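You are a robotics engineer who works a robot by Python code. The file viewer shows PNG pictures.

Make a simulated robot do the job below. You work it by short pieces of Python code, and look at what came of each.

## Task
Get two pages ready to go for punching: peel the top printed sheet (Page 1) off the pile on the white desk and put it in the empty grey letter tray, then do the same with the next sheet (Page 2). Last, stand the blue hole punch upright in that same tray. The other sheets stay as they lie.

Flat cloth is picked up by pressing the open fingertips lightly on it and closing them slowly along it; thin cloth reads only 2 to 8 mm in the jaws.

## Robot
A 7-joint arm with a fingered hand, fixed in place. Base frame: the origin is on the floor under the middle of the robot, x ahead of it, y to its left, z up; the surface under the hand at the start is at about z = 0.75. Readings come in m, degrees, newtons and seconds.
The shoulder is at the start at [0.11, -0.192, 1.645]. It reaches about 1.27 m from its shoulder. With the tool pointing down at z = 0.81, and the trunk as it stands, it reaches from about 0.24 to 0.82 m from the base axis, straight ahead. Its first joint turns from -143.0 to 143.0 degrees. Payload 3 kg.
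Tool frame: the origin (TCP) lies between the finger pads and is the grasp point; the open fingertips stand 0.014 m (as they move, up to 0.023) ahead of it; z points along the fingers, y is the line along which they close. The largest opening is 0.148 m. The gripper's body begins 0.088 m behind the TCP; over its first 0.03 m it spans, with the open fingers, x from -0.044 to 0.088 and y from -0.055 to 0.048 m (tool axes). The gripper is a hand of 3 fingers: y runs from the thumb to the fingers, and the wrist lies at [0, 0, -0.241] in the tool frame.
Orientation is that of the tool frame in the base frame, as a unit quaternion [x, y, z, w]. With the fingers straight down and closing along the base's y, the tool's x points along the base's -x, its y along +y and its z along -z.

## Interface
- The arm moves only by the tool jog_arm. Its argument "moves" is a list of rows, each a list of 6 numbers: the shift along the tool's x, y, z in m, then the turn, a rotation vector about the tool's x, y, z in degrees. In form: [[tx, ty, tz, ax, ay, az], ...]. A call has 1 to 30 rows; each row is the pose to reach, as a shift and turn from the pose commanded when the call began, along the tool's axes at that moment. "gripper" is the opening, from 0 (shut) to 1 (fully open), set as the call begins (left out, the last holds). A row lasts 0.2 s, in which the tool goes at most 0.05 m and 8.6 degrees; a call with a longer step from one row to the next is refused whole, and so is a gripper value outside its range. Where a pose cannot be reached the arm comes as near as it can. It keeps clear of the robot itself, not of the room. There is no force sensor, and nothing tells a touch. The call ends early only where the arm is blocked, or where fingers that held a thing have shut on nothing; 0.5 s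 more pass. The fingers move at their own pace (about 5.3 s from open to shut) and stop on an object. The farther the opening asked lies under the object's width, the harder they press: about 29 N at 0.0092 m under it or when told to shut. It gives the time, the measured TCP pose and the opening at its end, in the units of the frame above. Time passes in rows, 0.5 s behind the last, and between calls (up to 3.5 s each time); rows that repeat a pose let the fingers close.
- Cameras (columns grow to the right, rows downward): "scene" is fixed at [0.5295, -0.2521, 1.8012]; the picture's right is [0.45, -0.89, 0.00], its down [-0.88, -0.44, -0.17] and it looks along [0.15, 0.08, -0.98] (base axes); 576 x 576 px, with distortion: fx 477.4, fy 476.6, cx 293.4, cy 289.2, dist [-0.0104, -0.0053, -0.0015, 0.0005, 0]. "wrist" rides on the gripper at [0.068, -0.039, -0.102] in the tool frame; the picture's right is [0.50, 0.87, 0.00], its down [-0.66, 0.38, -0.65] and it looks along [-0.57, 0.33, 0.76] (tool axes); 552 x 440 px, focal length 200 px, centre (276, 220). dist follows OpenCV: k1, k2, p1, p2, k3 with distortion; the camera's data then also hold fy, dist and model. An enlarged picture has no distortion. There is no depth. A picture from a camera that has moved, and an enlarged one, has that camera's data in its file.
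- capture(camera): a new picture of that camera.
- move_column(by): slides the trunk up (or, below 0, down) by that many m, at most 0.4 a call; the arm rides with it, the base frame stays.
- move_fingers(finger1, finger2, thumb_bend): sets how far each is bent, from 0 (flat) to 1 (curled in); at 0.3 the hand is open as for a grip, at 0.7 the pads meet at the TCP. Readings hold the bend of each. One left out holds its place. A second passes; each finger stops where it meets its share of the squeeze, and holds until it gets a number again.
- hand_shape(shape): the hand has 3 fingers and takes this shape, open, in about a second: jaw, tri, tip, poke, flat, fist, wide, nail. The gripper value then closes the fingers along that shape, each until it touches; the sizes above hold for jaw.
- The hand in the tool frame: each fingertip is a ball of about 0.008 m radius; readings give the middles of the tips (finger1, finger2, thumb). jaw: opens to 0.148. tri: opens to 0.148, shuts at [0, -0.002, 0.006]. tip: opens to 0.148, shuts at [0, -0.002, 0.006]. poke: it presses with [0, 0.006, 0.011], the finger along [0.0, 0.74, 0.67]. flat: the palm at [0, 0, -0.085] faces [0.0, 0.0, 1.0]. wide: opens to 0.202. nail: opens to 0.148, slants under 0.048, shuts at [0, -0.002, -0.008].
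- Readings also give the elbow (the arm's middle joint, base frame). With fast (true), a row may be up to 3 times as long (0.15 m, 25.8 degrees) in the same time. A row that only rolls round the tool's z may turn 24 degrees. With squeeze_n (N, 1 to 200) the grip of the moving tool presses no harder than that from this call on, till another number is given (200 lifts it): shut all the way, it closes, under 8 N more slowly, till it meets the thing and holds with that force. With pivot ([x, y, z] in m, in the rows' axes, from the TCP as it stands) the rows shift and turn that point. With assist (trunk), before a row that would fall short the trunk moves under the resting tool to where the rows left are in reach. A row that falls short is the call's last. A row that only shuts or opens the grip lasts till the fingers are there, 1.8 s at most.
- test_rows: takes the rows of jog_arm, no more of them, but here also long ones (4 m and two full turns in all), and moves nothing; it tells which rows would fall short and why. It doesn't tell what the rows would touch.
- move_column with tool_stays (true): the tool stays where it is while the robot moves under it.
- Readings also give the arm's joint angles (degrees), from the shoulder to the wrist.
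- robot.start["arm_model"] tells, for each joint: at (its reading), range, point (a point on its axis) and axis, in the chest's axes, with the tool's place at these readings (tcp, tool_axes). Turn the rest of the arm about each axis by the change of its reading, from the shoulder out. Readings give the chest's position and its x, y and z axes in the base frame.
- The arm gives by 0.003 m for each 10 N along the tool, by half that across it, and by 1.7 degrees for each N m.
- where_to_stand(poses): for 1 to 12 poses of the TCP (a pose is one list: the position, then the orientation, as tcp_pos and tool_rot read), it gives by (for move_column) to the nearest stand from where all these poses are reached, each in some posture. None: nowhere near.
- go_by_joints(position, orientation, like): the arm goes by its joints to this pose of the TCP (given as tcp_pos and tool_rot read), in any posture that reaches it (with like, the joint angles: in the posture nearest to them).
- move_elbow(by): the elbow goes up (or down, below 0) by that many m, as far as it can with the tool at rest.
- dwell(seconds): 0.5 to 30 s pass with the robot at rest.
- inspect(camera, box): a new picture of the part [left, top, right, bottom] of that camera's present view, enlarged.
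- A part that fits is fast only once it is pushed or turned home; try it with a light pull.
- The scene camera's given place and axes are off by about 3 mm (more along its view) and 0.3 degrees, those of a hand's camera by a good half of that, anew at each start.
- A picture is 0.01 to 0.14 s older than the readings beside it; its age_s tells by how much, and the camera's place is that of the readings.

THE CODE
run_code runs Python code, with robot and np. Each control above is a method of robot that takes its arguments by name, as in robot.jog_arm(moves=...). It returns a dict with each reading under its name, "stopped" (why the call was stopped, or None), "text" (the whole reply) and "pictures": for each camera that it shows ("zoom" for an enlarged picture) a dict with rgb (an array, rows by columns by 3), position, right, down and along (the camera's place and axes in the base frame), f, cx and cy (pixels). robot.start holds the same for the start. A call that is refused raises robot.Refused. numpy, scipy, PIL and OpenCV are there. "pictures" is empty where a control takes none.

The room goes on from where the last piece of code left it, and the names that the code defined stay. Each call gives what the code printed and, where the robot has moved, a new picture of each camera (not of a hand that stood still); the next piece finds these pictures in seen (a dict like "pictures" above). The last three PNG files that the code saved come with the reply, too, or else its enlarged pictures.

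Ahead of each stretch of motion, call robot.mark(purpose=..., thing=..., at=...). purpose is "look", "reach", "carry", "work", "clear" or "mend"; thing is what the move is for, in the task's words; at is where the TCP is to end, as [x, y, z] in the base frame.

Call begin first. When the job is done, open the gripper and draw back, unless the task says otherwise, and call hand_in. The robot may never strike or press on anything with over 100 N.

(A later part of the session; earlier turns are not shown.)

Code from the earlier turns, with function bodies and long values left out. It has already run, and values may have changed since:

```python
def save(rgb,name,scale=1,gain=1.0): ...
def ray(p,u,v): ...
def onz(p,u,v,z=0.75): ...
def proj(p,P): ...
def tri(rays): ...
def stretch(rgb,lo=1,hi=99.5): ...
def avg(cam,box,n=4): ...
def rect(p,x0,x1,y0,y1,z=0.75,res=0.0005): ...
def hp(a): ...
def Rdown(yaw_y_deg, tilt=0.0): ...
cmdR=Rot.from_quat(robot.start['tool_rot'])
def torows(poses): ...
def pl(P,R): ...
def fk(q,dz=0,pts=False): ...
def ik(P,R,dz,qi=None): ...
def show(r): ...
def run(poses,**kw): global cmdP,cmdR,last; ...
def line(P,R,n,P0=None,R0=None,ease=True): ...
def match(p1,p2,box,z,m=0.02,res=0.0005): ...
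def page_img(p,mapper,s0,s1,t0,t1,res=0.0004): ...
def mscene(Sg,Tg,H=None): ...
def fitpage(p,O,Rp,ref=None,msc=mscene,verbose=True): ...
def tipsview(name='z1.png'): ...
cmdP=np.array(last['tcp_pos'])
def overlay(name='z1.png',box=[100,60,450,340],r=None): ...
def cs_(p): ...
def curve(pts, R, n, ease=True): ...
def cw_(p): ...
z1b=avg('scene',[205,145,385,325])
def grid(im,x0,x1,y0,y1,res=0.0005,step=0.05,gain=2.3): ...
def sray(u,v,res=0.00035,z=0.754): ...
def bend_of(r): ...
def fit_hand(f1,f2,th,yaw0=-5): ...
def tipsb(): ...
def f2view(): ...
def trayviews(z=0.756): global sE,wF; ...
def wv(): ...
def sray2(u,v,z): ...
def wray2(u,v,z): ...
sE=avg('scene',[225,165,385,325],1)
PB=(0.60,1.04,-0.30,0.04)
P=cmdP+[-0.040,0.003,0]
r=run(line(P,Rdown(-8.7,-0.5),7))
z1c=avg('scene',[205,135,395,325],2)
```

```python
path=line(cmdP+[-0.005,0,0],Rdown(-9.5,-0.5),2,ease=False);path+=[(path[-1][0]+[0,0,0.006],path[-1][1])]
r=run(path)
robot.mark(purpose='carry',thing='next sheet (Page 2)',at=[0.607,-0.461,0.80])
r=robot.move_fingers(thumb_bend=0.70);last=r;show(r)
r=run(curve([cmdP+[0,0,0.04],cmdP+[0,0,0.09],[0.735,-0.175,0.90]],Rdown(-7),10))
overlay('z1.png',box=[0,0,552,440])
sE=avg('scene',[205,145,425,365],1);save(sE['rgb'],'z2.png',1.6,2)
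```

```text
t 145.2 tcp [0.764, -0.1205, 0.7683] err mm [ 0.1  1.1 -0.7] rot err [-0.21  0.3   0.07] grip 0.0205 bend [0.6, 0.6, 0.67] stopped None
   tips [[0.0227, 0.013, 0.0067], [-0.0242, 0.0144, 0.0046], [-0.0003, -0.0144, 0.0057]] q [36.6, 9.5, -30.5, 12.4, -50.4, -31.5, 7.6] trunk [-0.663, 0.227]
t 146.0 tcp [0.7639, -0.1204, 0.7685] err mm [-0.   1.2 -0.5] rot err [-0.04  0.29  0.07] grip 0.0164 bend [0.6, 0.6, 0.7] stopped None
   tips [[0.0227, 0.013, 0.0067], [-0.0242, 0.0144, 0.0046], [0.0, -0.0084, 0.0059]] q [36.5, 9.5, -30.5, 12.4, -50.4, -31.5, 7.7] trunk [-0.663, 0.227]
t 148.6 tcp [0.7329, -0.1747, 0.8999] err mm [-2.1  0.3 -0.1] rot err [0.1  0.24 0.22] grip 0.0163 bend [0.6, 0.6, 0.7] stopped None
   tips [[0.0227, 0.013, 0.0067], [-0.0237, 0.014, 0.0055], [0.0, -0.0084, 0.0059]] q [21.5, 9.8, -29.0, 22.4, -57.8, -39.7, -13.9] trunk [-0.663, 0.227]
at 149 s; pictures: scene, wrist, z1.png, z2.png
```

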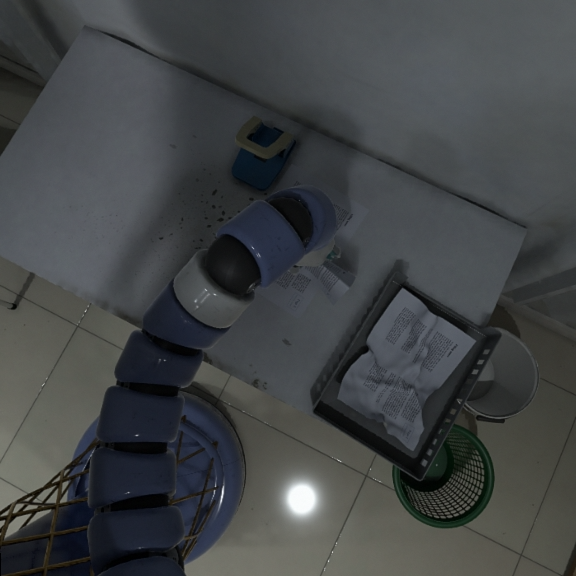

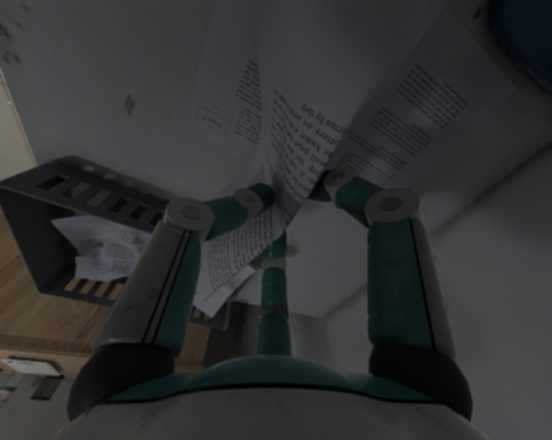

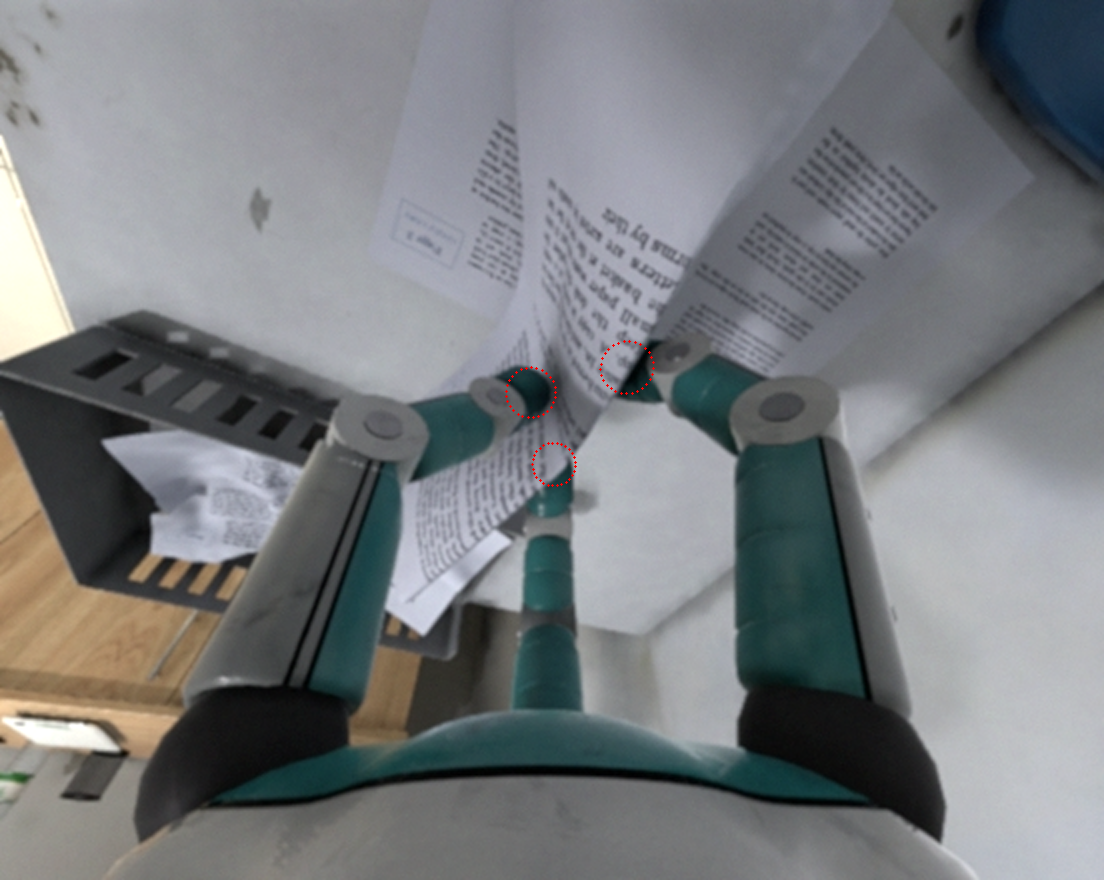

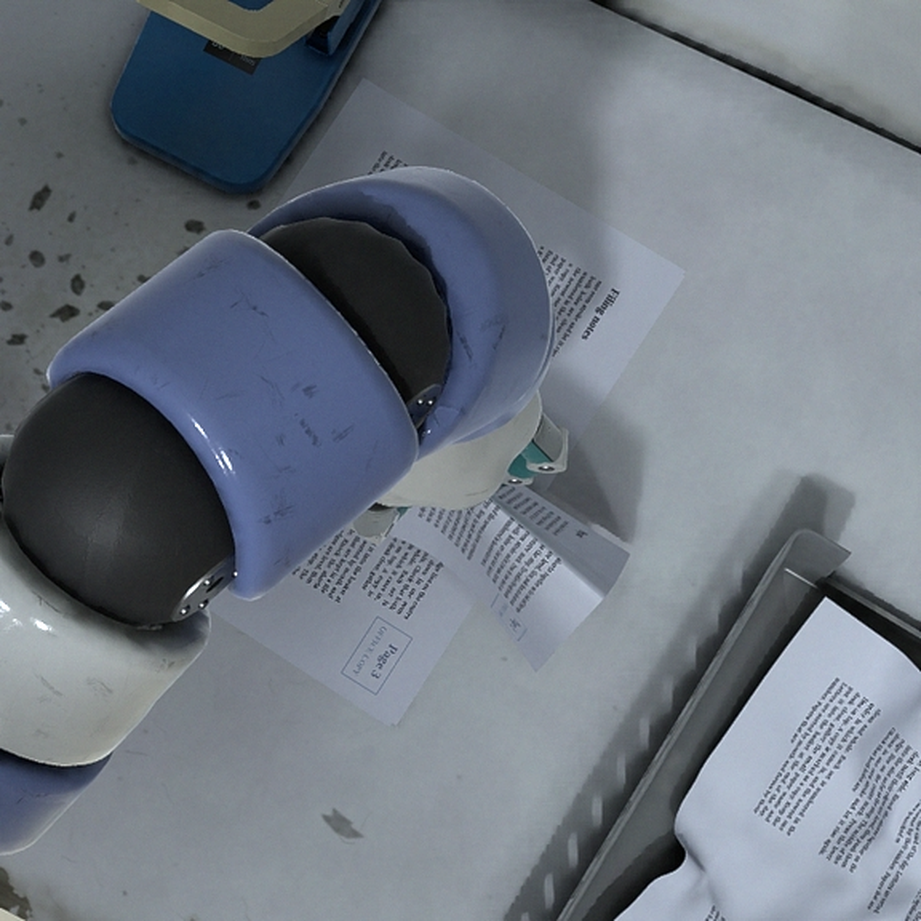

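```python
for n,(u,v),zs in [('crest end',(605,595),(0.91,0.925)),('near corner',(537,671),(0.80,0.815,0.83)),('far bulge',(632,543),(0.85,0.88)),('far corner',(590,523),(0.752,0.765,0.78))]:
    print(n,[cmdR.inv().apply(onz(cs_(sE),u/1.6,v/1.6,z)-np.array(last['tcp_pos'])) for z in zs])
b=avg('scene',[305,245,370,310],2);save(b['rgb'],'z1.png',1.6,2.3)
a=avg('wrist',[170,190,330,330],2);save(a['rgb'],'z2.png',1.8,2.3)
for dz in (-0.1,0):
    for P_ in ([0.70,-0.3,0.98],[0.66,-0.465,0.97],[0.60,-0.46,0.88],[0.61,-0.46,0.78]):
        q,e=ik(np.array(P_),Rdown(-5),dz,np.array(last['joint angles']));print(dz,P_,q.round(0),round(e,1))
```

```text
crest end [array([-0.105 , -0.01  , -0.0101]), array([-0.105 , -0.0133, -0.0251])]
near corner [array([-0.0974, -0.0382,  0.0999]), array([-0.0975, -0.0406,  0.0849]), array([-0.0977, -0.0431,  0.0699])]
far bulge [array([-0.1021,  0.0318,  0.0499]), array([-0.1022,  0.0244,  0.0199])]
far corner [array([-0.0772,  0.0527,  0.1479]), array([-0.0776,  0.0495,  0.1349]), array([-0.078 ,  0.0459,  0.1199])]
-0.1 [0.7, -0.3, 0.98] [ 32.  11. -36.  26. -83. -39. -45.] 29.1
-0.1 [0.66, -0.465, 0.97] [ 50.  11. -36.  25. -80. -39. -58.] 24.9
-0.1 [0.6, -0.46, 0.88] [ 54.   7. -35.  26. -77. -39. -65.] 0.0
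-0.1 [0.61, -0.46, 0.78] [ 55.   6. -29.  24. -60. -37. -57.] 0.0
0 [0.7, -0.3, 0.98] [ 39.   8. -34.  24. -70. -39. -39.] 0.0
0 [0.66, -0.465, 0.97] [ 55.   9. -32.  23. -65. -39. -52.] 0.0
0 [0.6, -0.46, 0.88] [ 55.   5. -29.  25. -61. -37. -59.] 0.0
0 [0.61, -0.46, 0.78] [ 59.   4. -25.  20. -49. -32. -47.] 0.0
at 149 s; pictures: z1.png, z2.png
```

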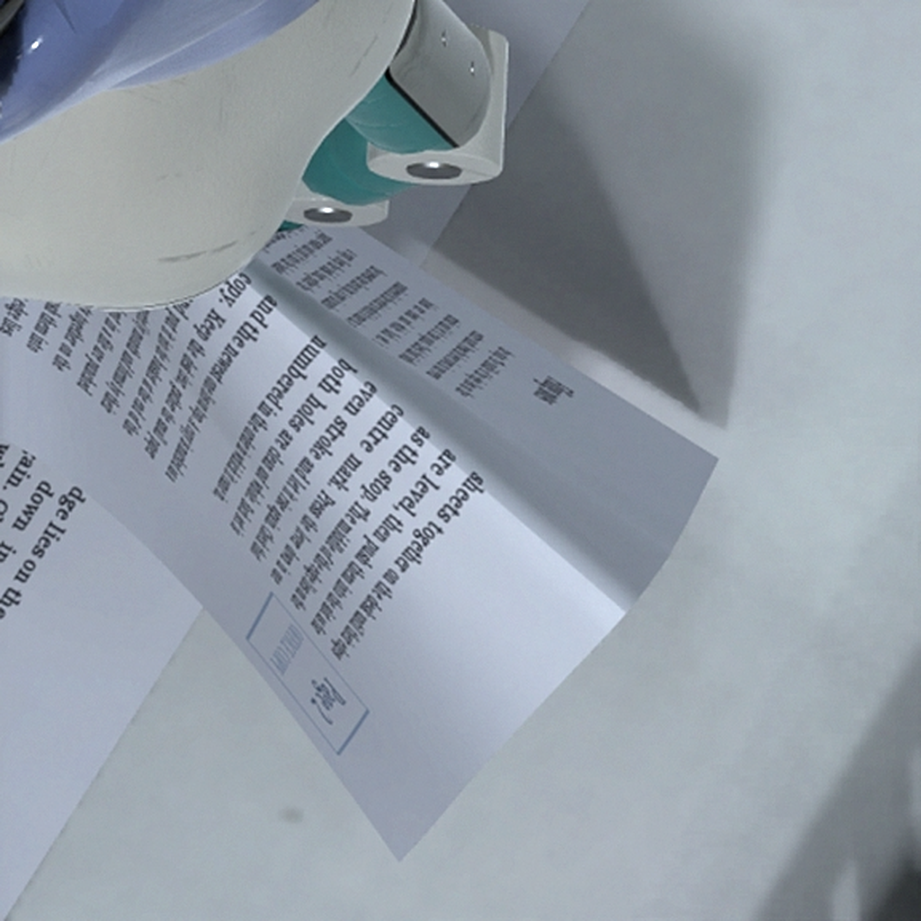

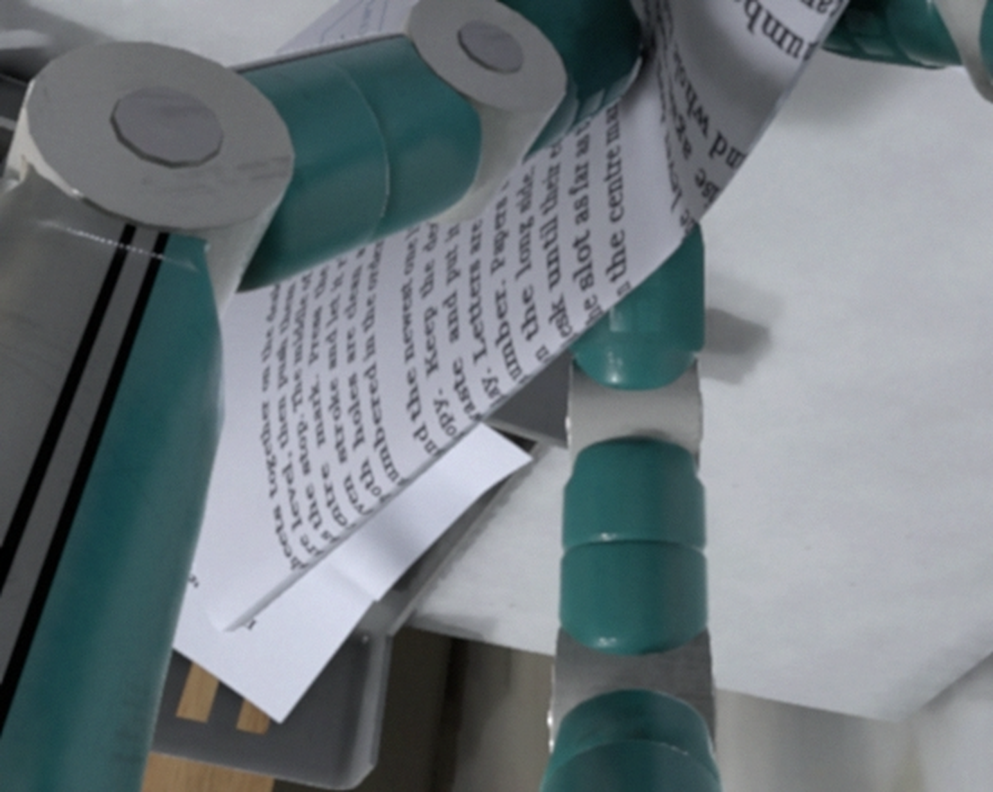

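```python
def T(x,z,dy=0): return np.array([x,-0.463-(x-0.626)*np.tan(np.radians(5))+dy,z])
r=robot.move_column(by=0.1);last=r;cmdP=cmdP+[0,0,0.1];show(r)
path=curve([[0.715,-0.33,1.0],T(0.70,1.0),T(0.70,0.99),T(0.695,0.935)],Rdown(-4.5),14)
print(robot.test_rows(moves=torows(path+[(T(0.6,0.89),Rdown(-4.5,15)),(T(0.59,0.865),Rdown(-4.5,20)),(T(0.605,0.8),Rdown(-4.5,5))]))['text'])
r=run(path)
save(wv(),'z1.png',2);trayviews(0.79)
z1c=avg('scene',[205,135,395,325],1)
save(np.hstack([grid(rect(cs_(z1b),*PB,0.7505),*PB),grid(rect(cs_(z1c),*PB,0.7505),*PB)]),'z2.png',1.2)
```

```text
t 150.4 tcp [0.735, -0.1742, 0.9994] err mm [ 0.   0.8 -0.6] rot err [0.09 0.08 0.06] grip 0.0163 bend [0.6, 0.6, 0.7] stopped None
   tips [[0.0227, 0.013, 0.0067], [-0.0237, 0.014, 0.0055], [0.0, -0.0084, 0.0059]] q [23.0, 9.7, -30.4, 22.0, -59.9, -39.4, -14.1] trunk [-0.763, 0.127]
every row is in reach
fingertips at the last pose, as now bent (base frame): [[0.618, -0.439, 0.793], [0.615, -0.485, 0.793], [0.595, -0.46, 0.795]]
t 153.8 tcp [0.6937, -0.4684, 0.9341] err mm [-1.3  0.6 -0.9] rot err [-0.   -0.    0.12] grip 0.0163 bend [0.6, 0.6, 0.7] stopped None
   tips [[0.0227, 0.013, 0.0067], [-0.0237, 0.014, 0.0055], [0.0, -0.0084, 0.0059]] q [55.5, 9.5, -28.7, 18.5, -51.7, -36.4, -36.7] trunk [-0.763, 0.127]
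at 154 s; pictures: scene, wrist, z1.png, z3.png, z2.png
```

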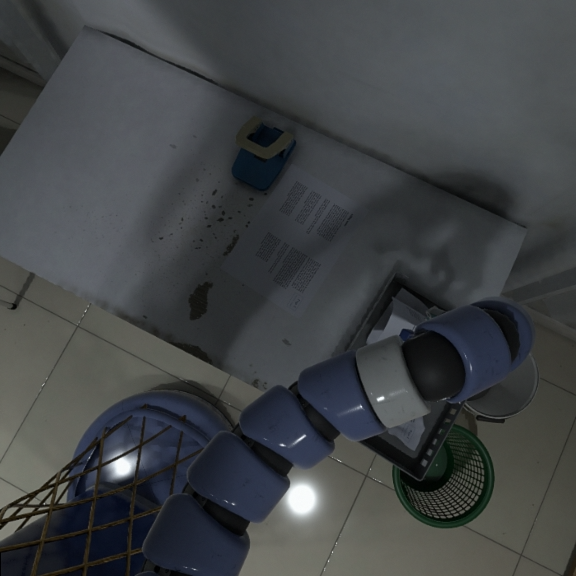

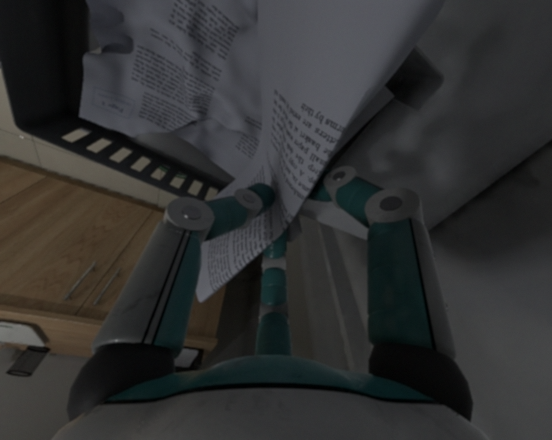

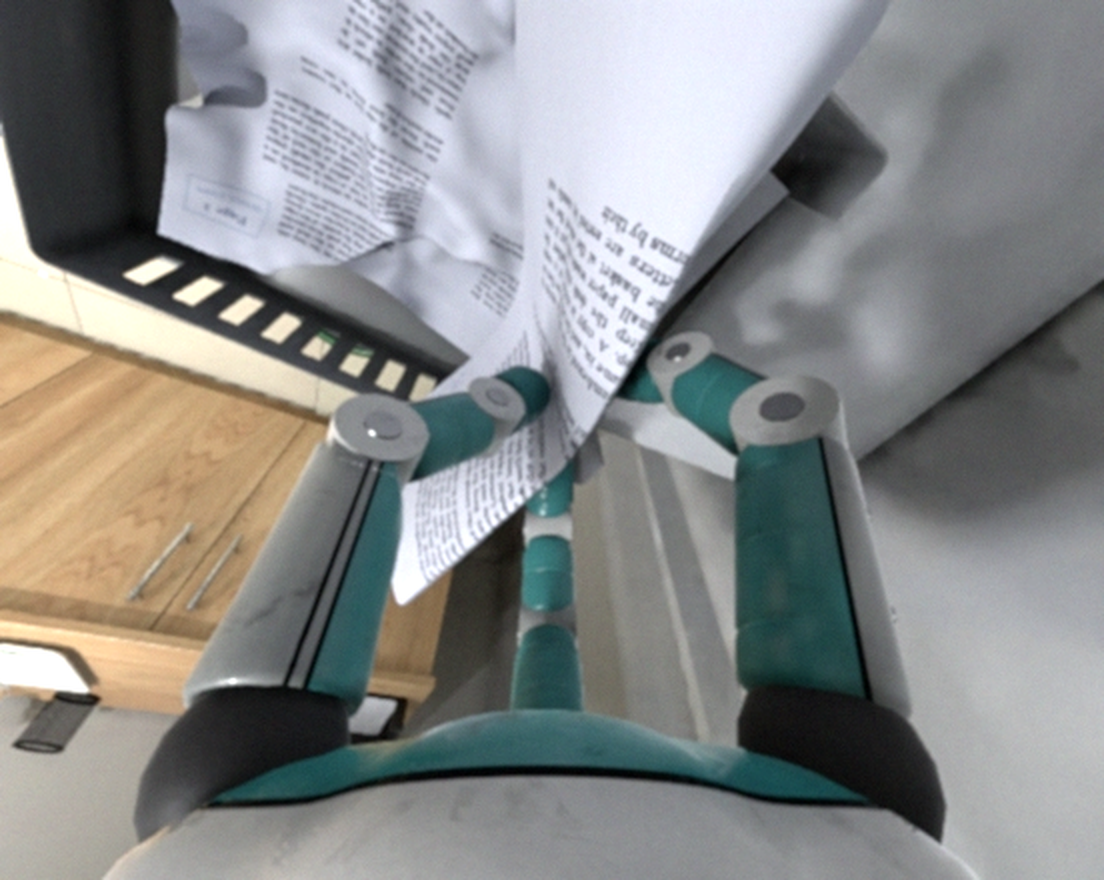

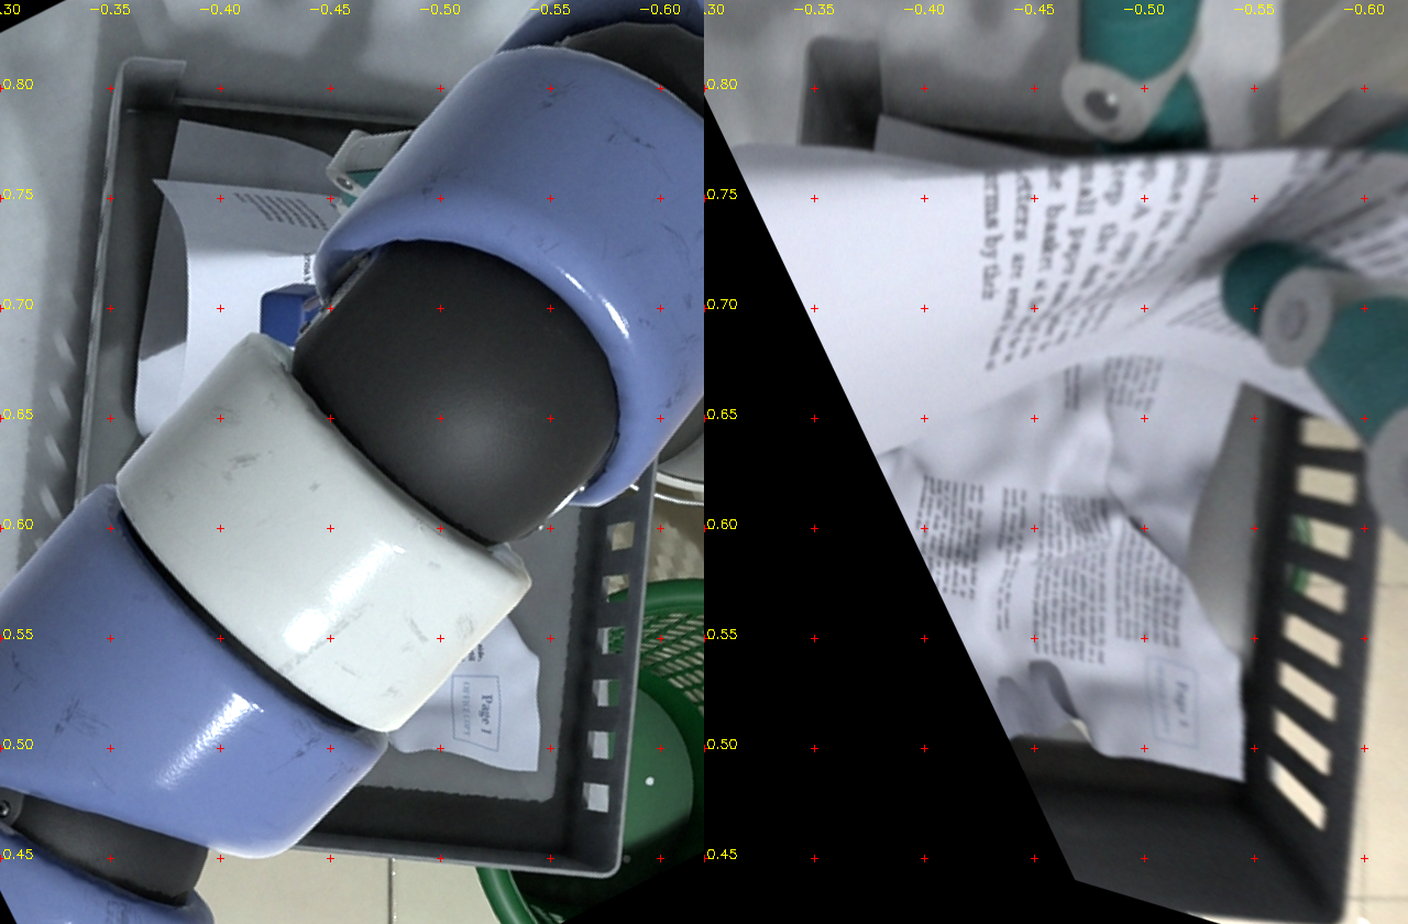

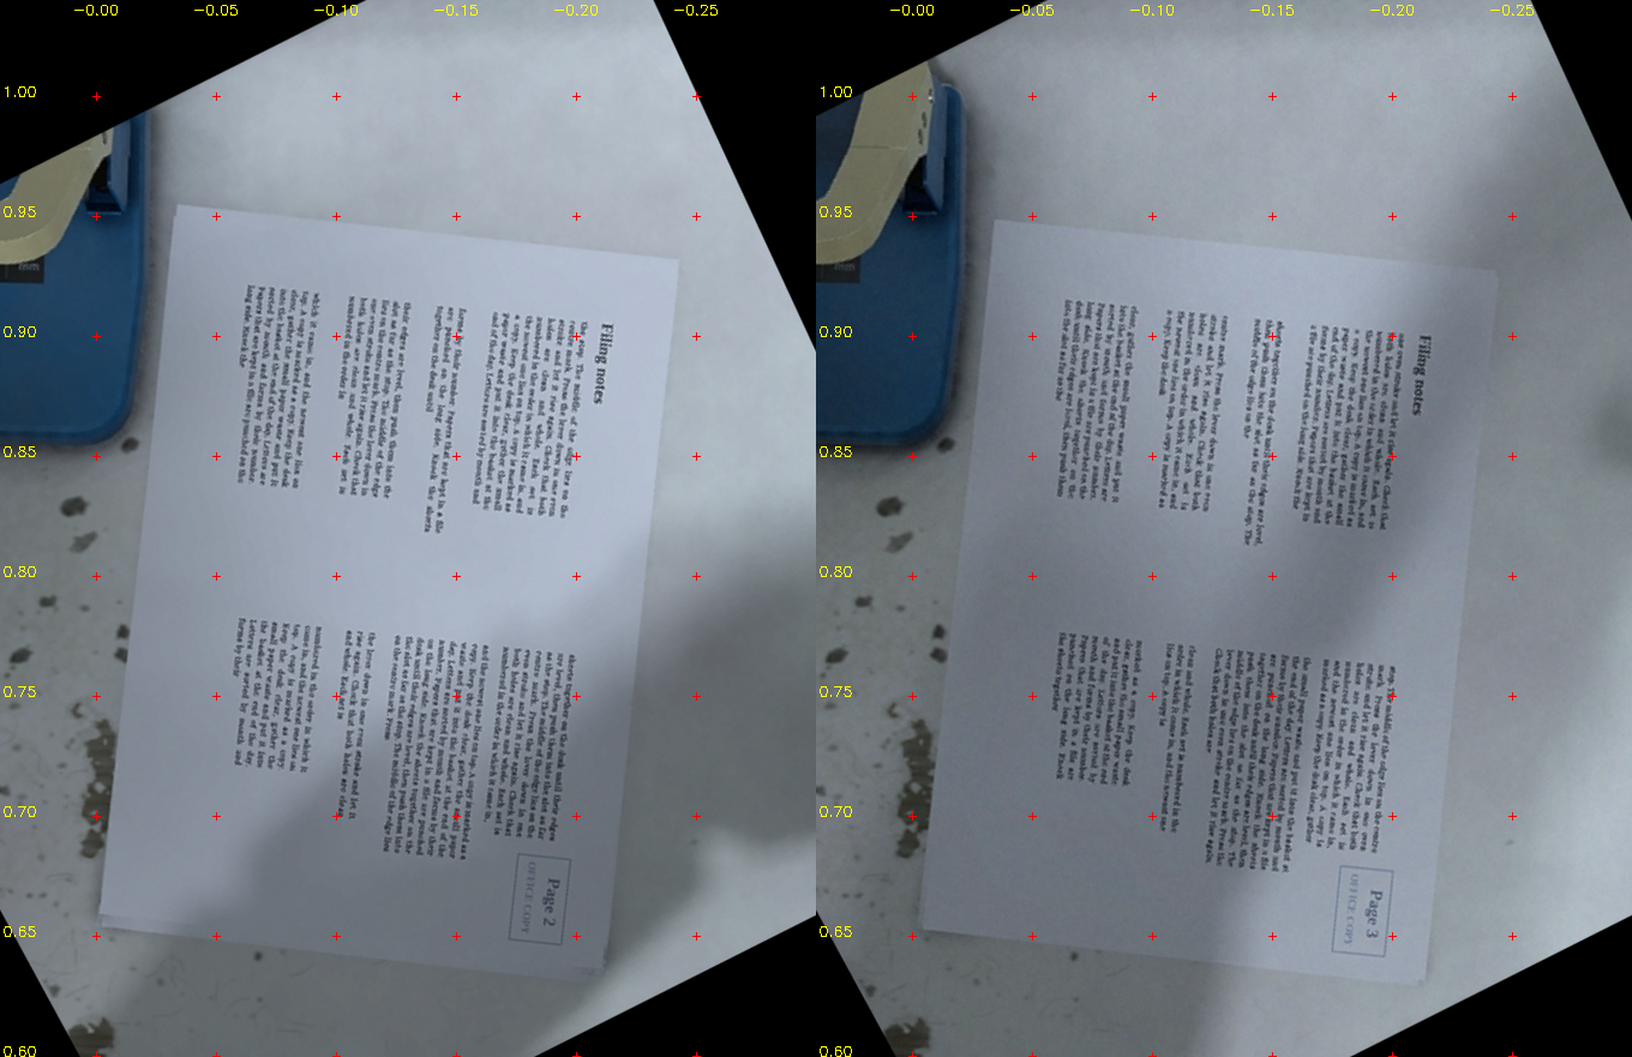

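```python
path=line(T(0.675,0.918,0.004),Rdown(-4.5,0),2,ease=False)
path+=line(T(0.63,0.892,0.004),Rdown(-4.5,8),4,P0=path[-1][0],R0=path[-1][1],ease=False)
path+=line(T(0.595,0.866,0.004),Rdown(-4.5,20),4,P0=path[-1][0],R0=path[-1][1],ease=False)
r=run(path)
save(wv(),'z1.png',2);trayviews(0.79)
```

```text
t 156.8 tcp [0.5931, -0.4574, 0.8658] err mm [-1.9 -1.1 -0.2] rot err [ 0.05 -0.1   0.21] grip 0.0163 bend [0.6, 0.6, 0.7] stopped None
   tips [[0.0227, 0.013, 0.0067], [-0.0237, 0.014, 0.0055], [0.0, -0.0084, 0.0059]] q [63.3, 9.1, -29.3, 13.8, -60.4, -37.9, -32.1] trunk [-0.763, 0.127]
at 157 s; pictures: scene, wrist, z1.png, z3.png
```

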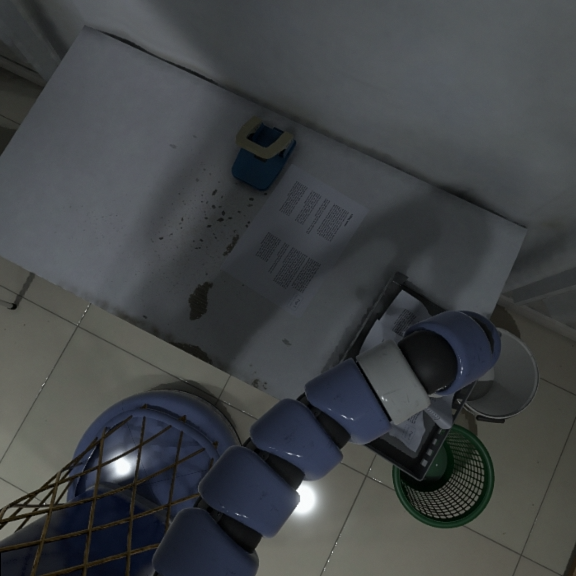

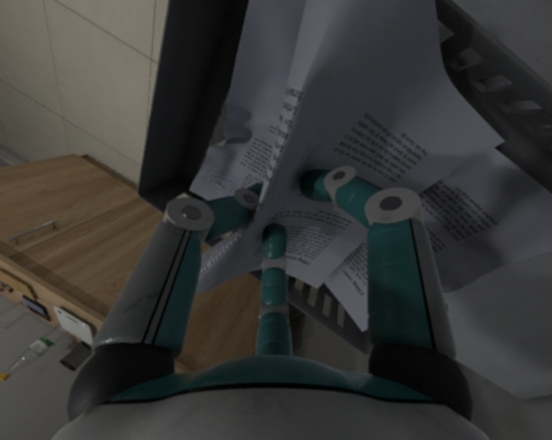

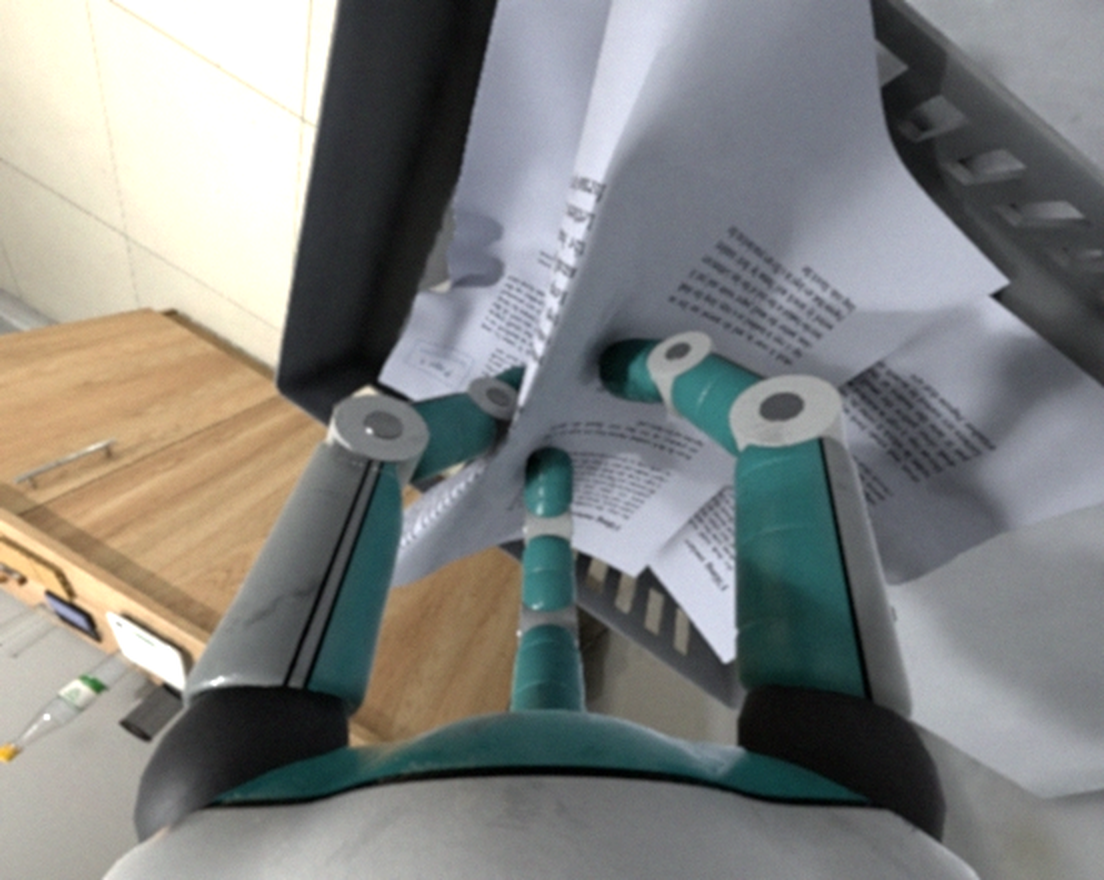

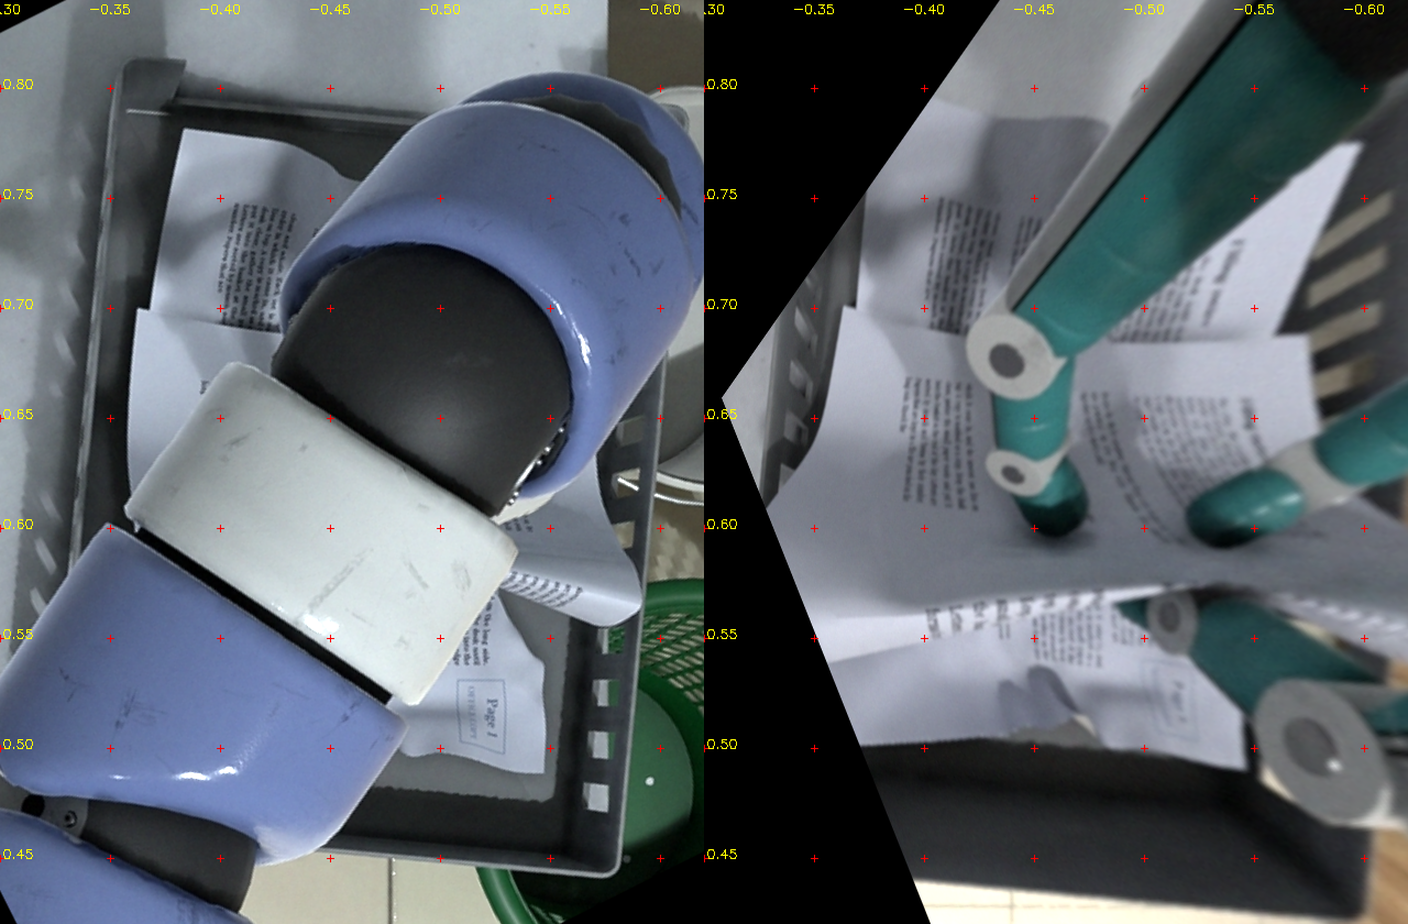

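```python
b=avg('scene',[400,380,470,450],2);save(b['rgb'],'z1.png',1.6,2.5)
a=avg('wrist',[180,0,400,175],2);save(a['rgb'],'z2.png',1.8,2.3)
```

```text
at 157 s; pictures: z1.png, z2.png
```

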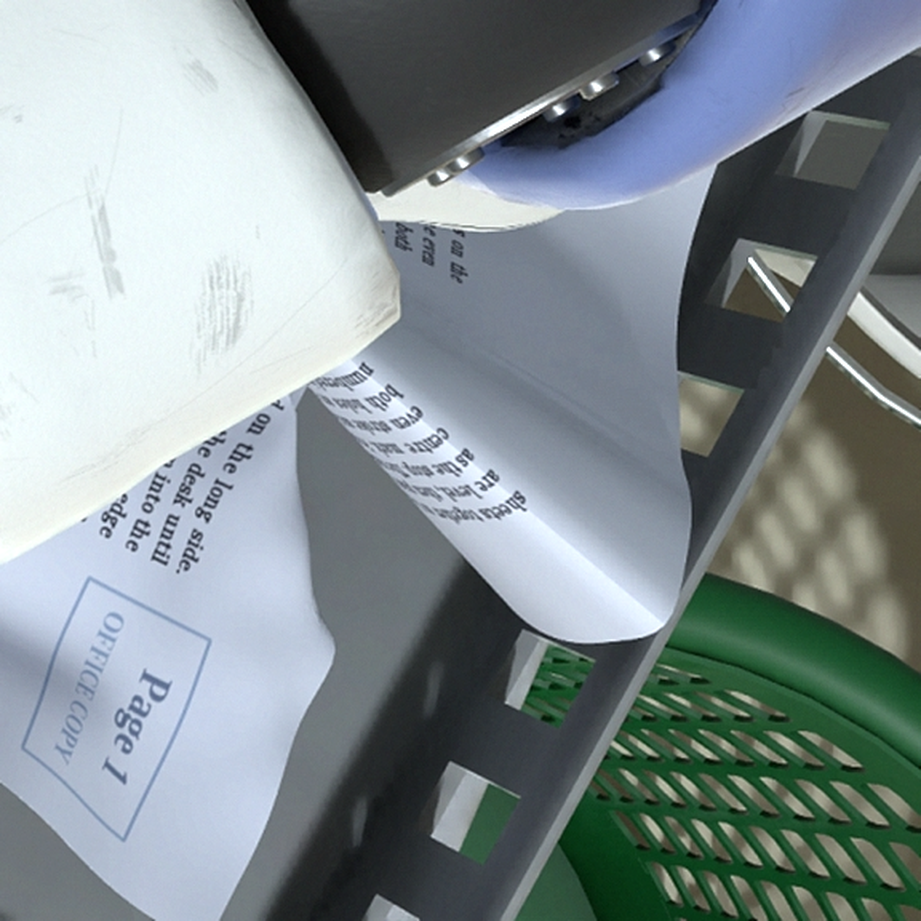

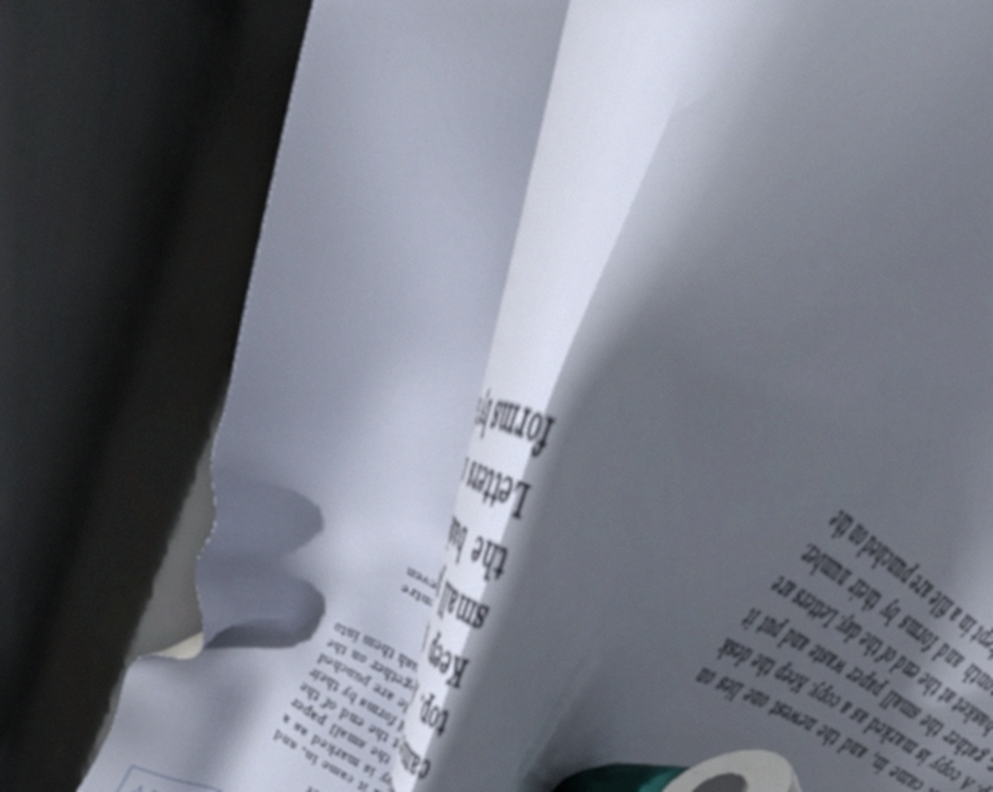

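```python
robot.mark(purpose='mend',thing='next sheet (Page 2)',at=[0.555,-0.453,0.918])
path=curve([T(0.59,0.925,0.004),T(0.555,0.918,0.004)],Rdown(-4.5,20),6)
print(robot.test_rows(moves=torows(path))['text'])
r=run(path,assist='trunk')
save(wv(),'z1.png',2);trayviews(0.80)
b=avg('scene',[370,385,470,485],2);save(b['rgb'],'z2.png',1.6,2.5)
```

```text
every row is in reach
fingertips at the last pose, as now bent (base frame): [[0.565, -0.43, 0.908], [0.563, -0.476, 0.907], [0.544, -0.451, 0.915]]
t 158.9 tcp [0.5544, -0.4522, 0.9179] err mm [-0.6  0.6 -0.1] rot err [-0.28 -0.13 -0.03] grip 0.0163 bend [0.6, 0.6, 0.7] stopped None
   tips [[0.0227, 0.013, 0.0067], [-0.0237, 0.014, 0.0055], [0.0, -0.0084, 0.0059]] q [60.5, 6.6, -33.6, 18.3, -77.0, -39.1, -45.0] trunk [-0.763, 0.127]
at 159 s; pictures: scene, wrist, z1.png, z3.png, z2.png
```

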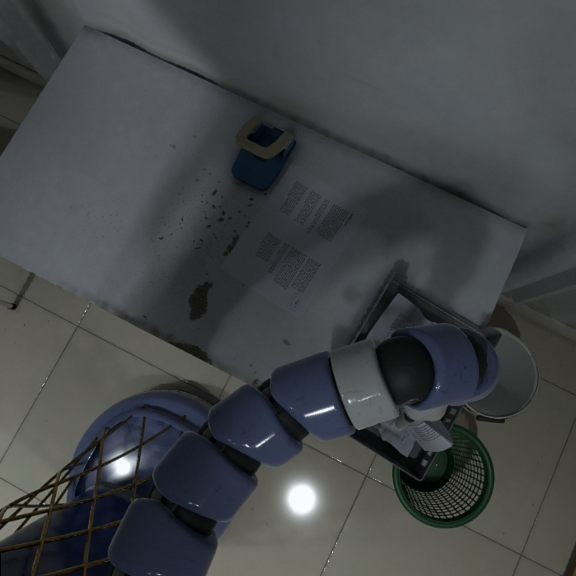

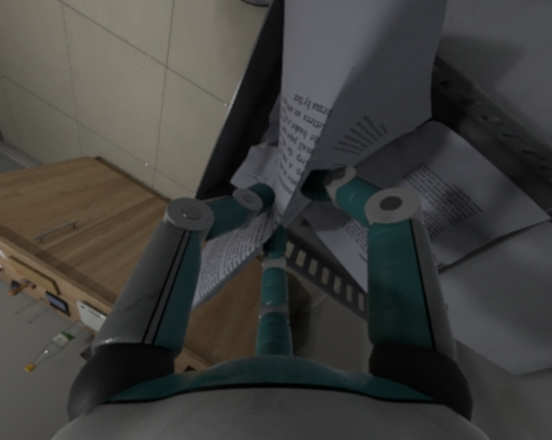

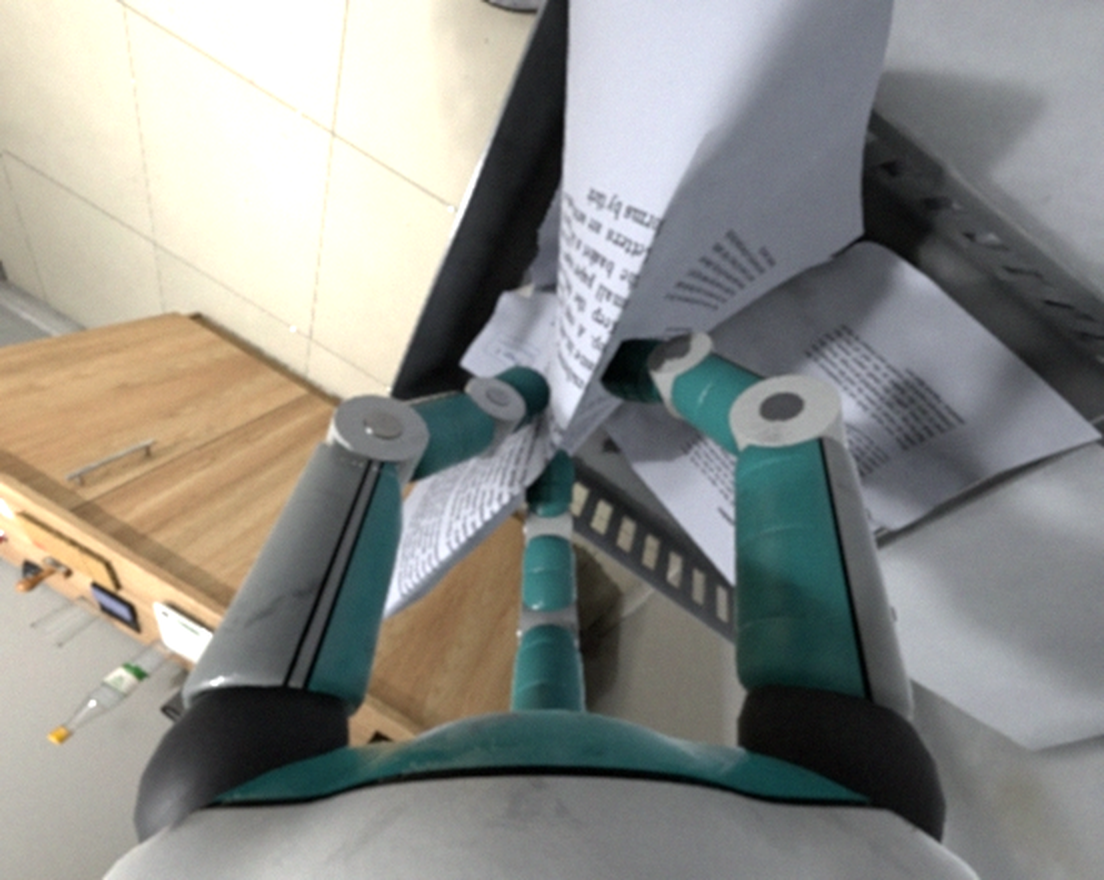

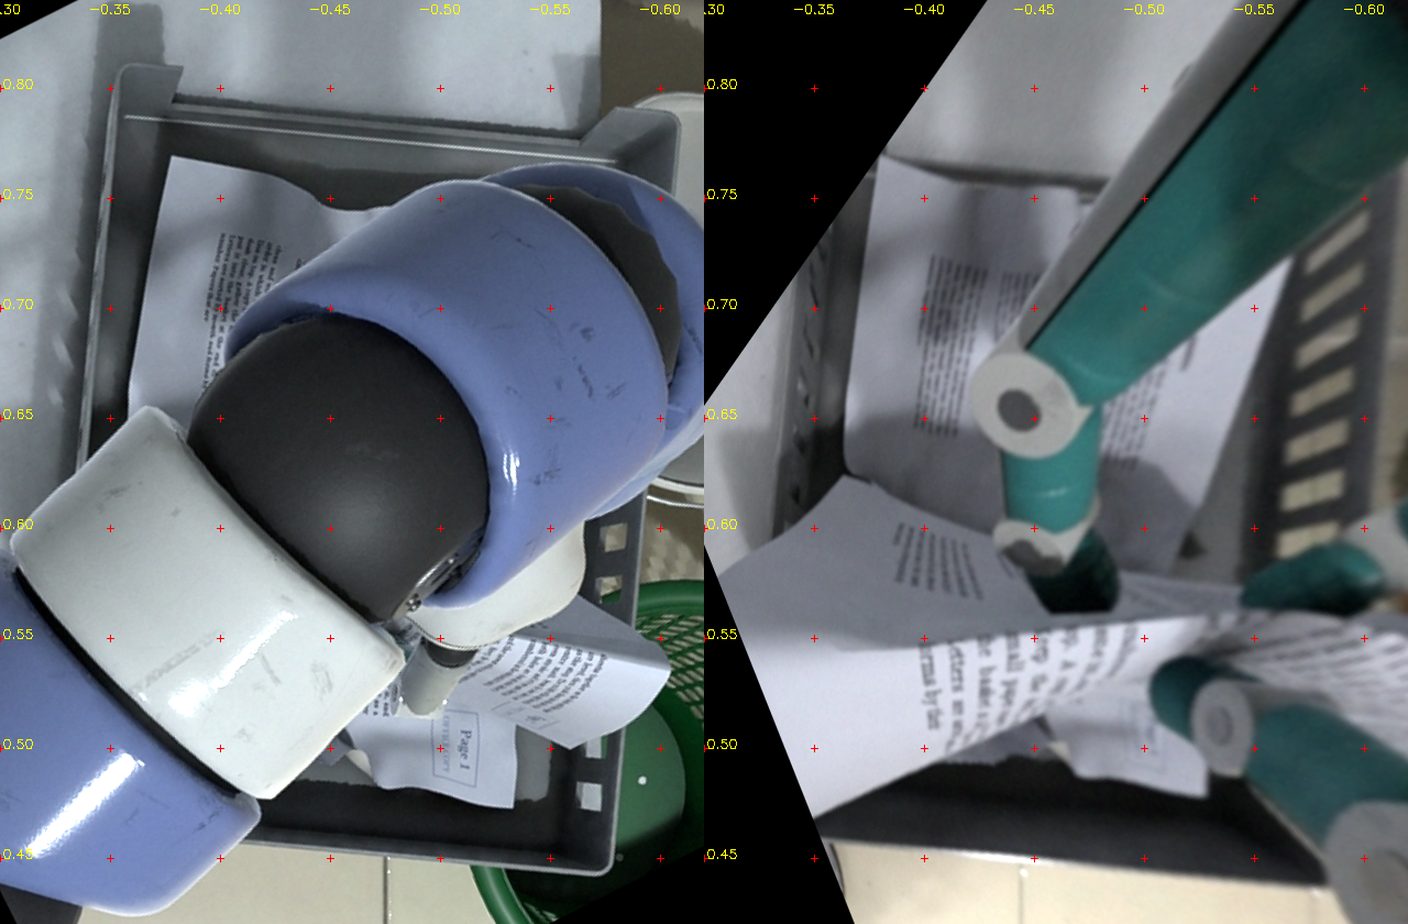

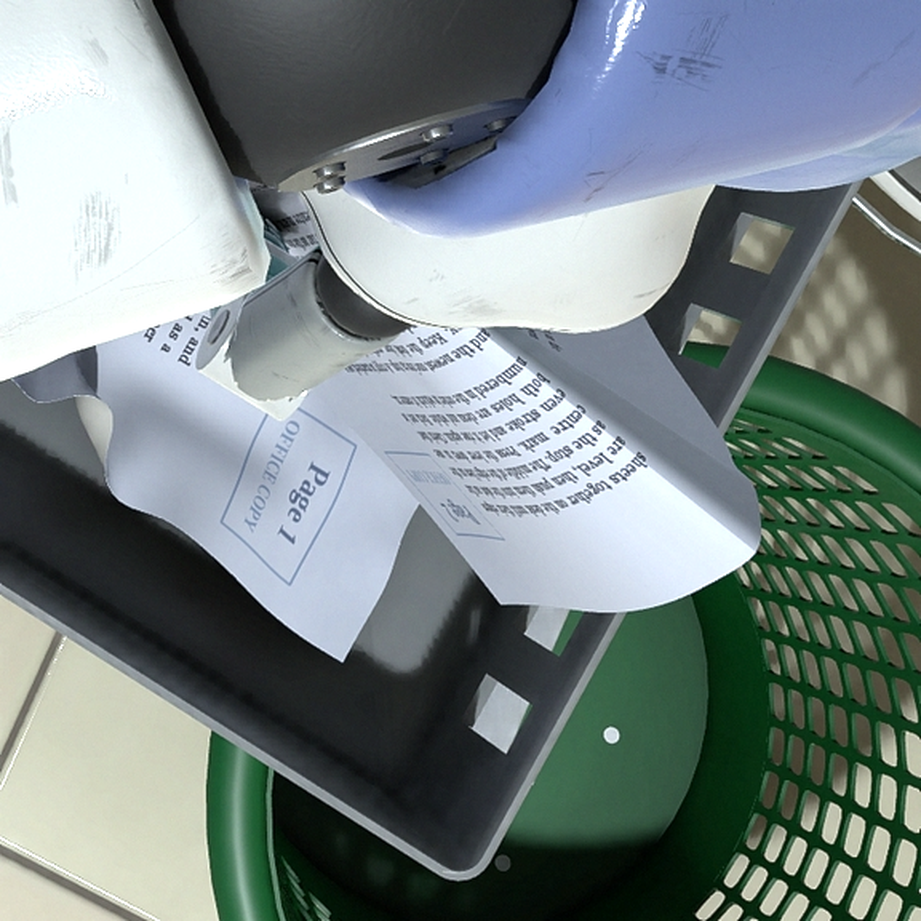

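```python
robot.mark(purpose='carry',thing='next sheet (Page 2)',at=[0.607,-0.458,0.80])
path=line(T(0.527,0.888,0.004),Rdown(-4.5,15),4)
r=run(path);ims=[wv()]
b=avg('scene',[330,330,485,485],1);ims2=[np.clip(b['rgb']*2.3,0,255)]
path=curve([T(0.55,0.878,0.004),T(0.575,0.858,0.004)],Rdown(-4.5,8),4)
r=run(path);ims.append(wv())
b=avg('scene',[330,330,485,485],1);ims2.append(np.clip(b['rgb']*2.3,0,255))
save(np.hstack(ims),'z1.png',1.5);save(np.hstack(ims2),'z2.png',1.4);trayviews(0.785)
```

```text
t 160.8 tcp [0.5262, -0.4479, 0.8876] err mm [-0.8  2.4 -0.4] rot err [0.13 0.24 0.13] grip 0.0163 bend [0.6, 0.6, 0.7] stopped None
   tips [[0.0227, 0.013, 0.0067], [-0.0237, 0.014, 0.0055], [0.0, -0.0084, 0.0059]] q [55.1, 4.6, -31.5, 21.9, -74.6, -37.5, -52.0] trunk [-0.763, 0.127]
t 162.7 tcp [0.5742, -0.4544, 0.8586] err mm [-0.8  0.1  0.6] rot err [0.28 0.   0.05] grip 0.0163 bend [0.6, 0.6, 0.7] stopped None
   tips [[0.0227, 0.013, 0.0067], [-0.0237, 0.014, 0.0055], [0.0, -0.0084, 0.0059]] q [57.7, 4.8, -30.2, 20.4, -64.8, -35.2, -47.2] trunk [-0.763, 0.127]
at 163 s; pictures: scene, wrist, z1.png, z2.png, z3.png
```

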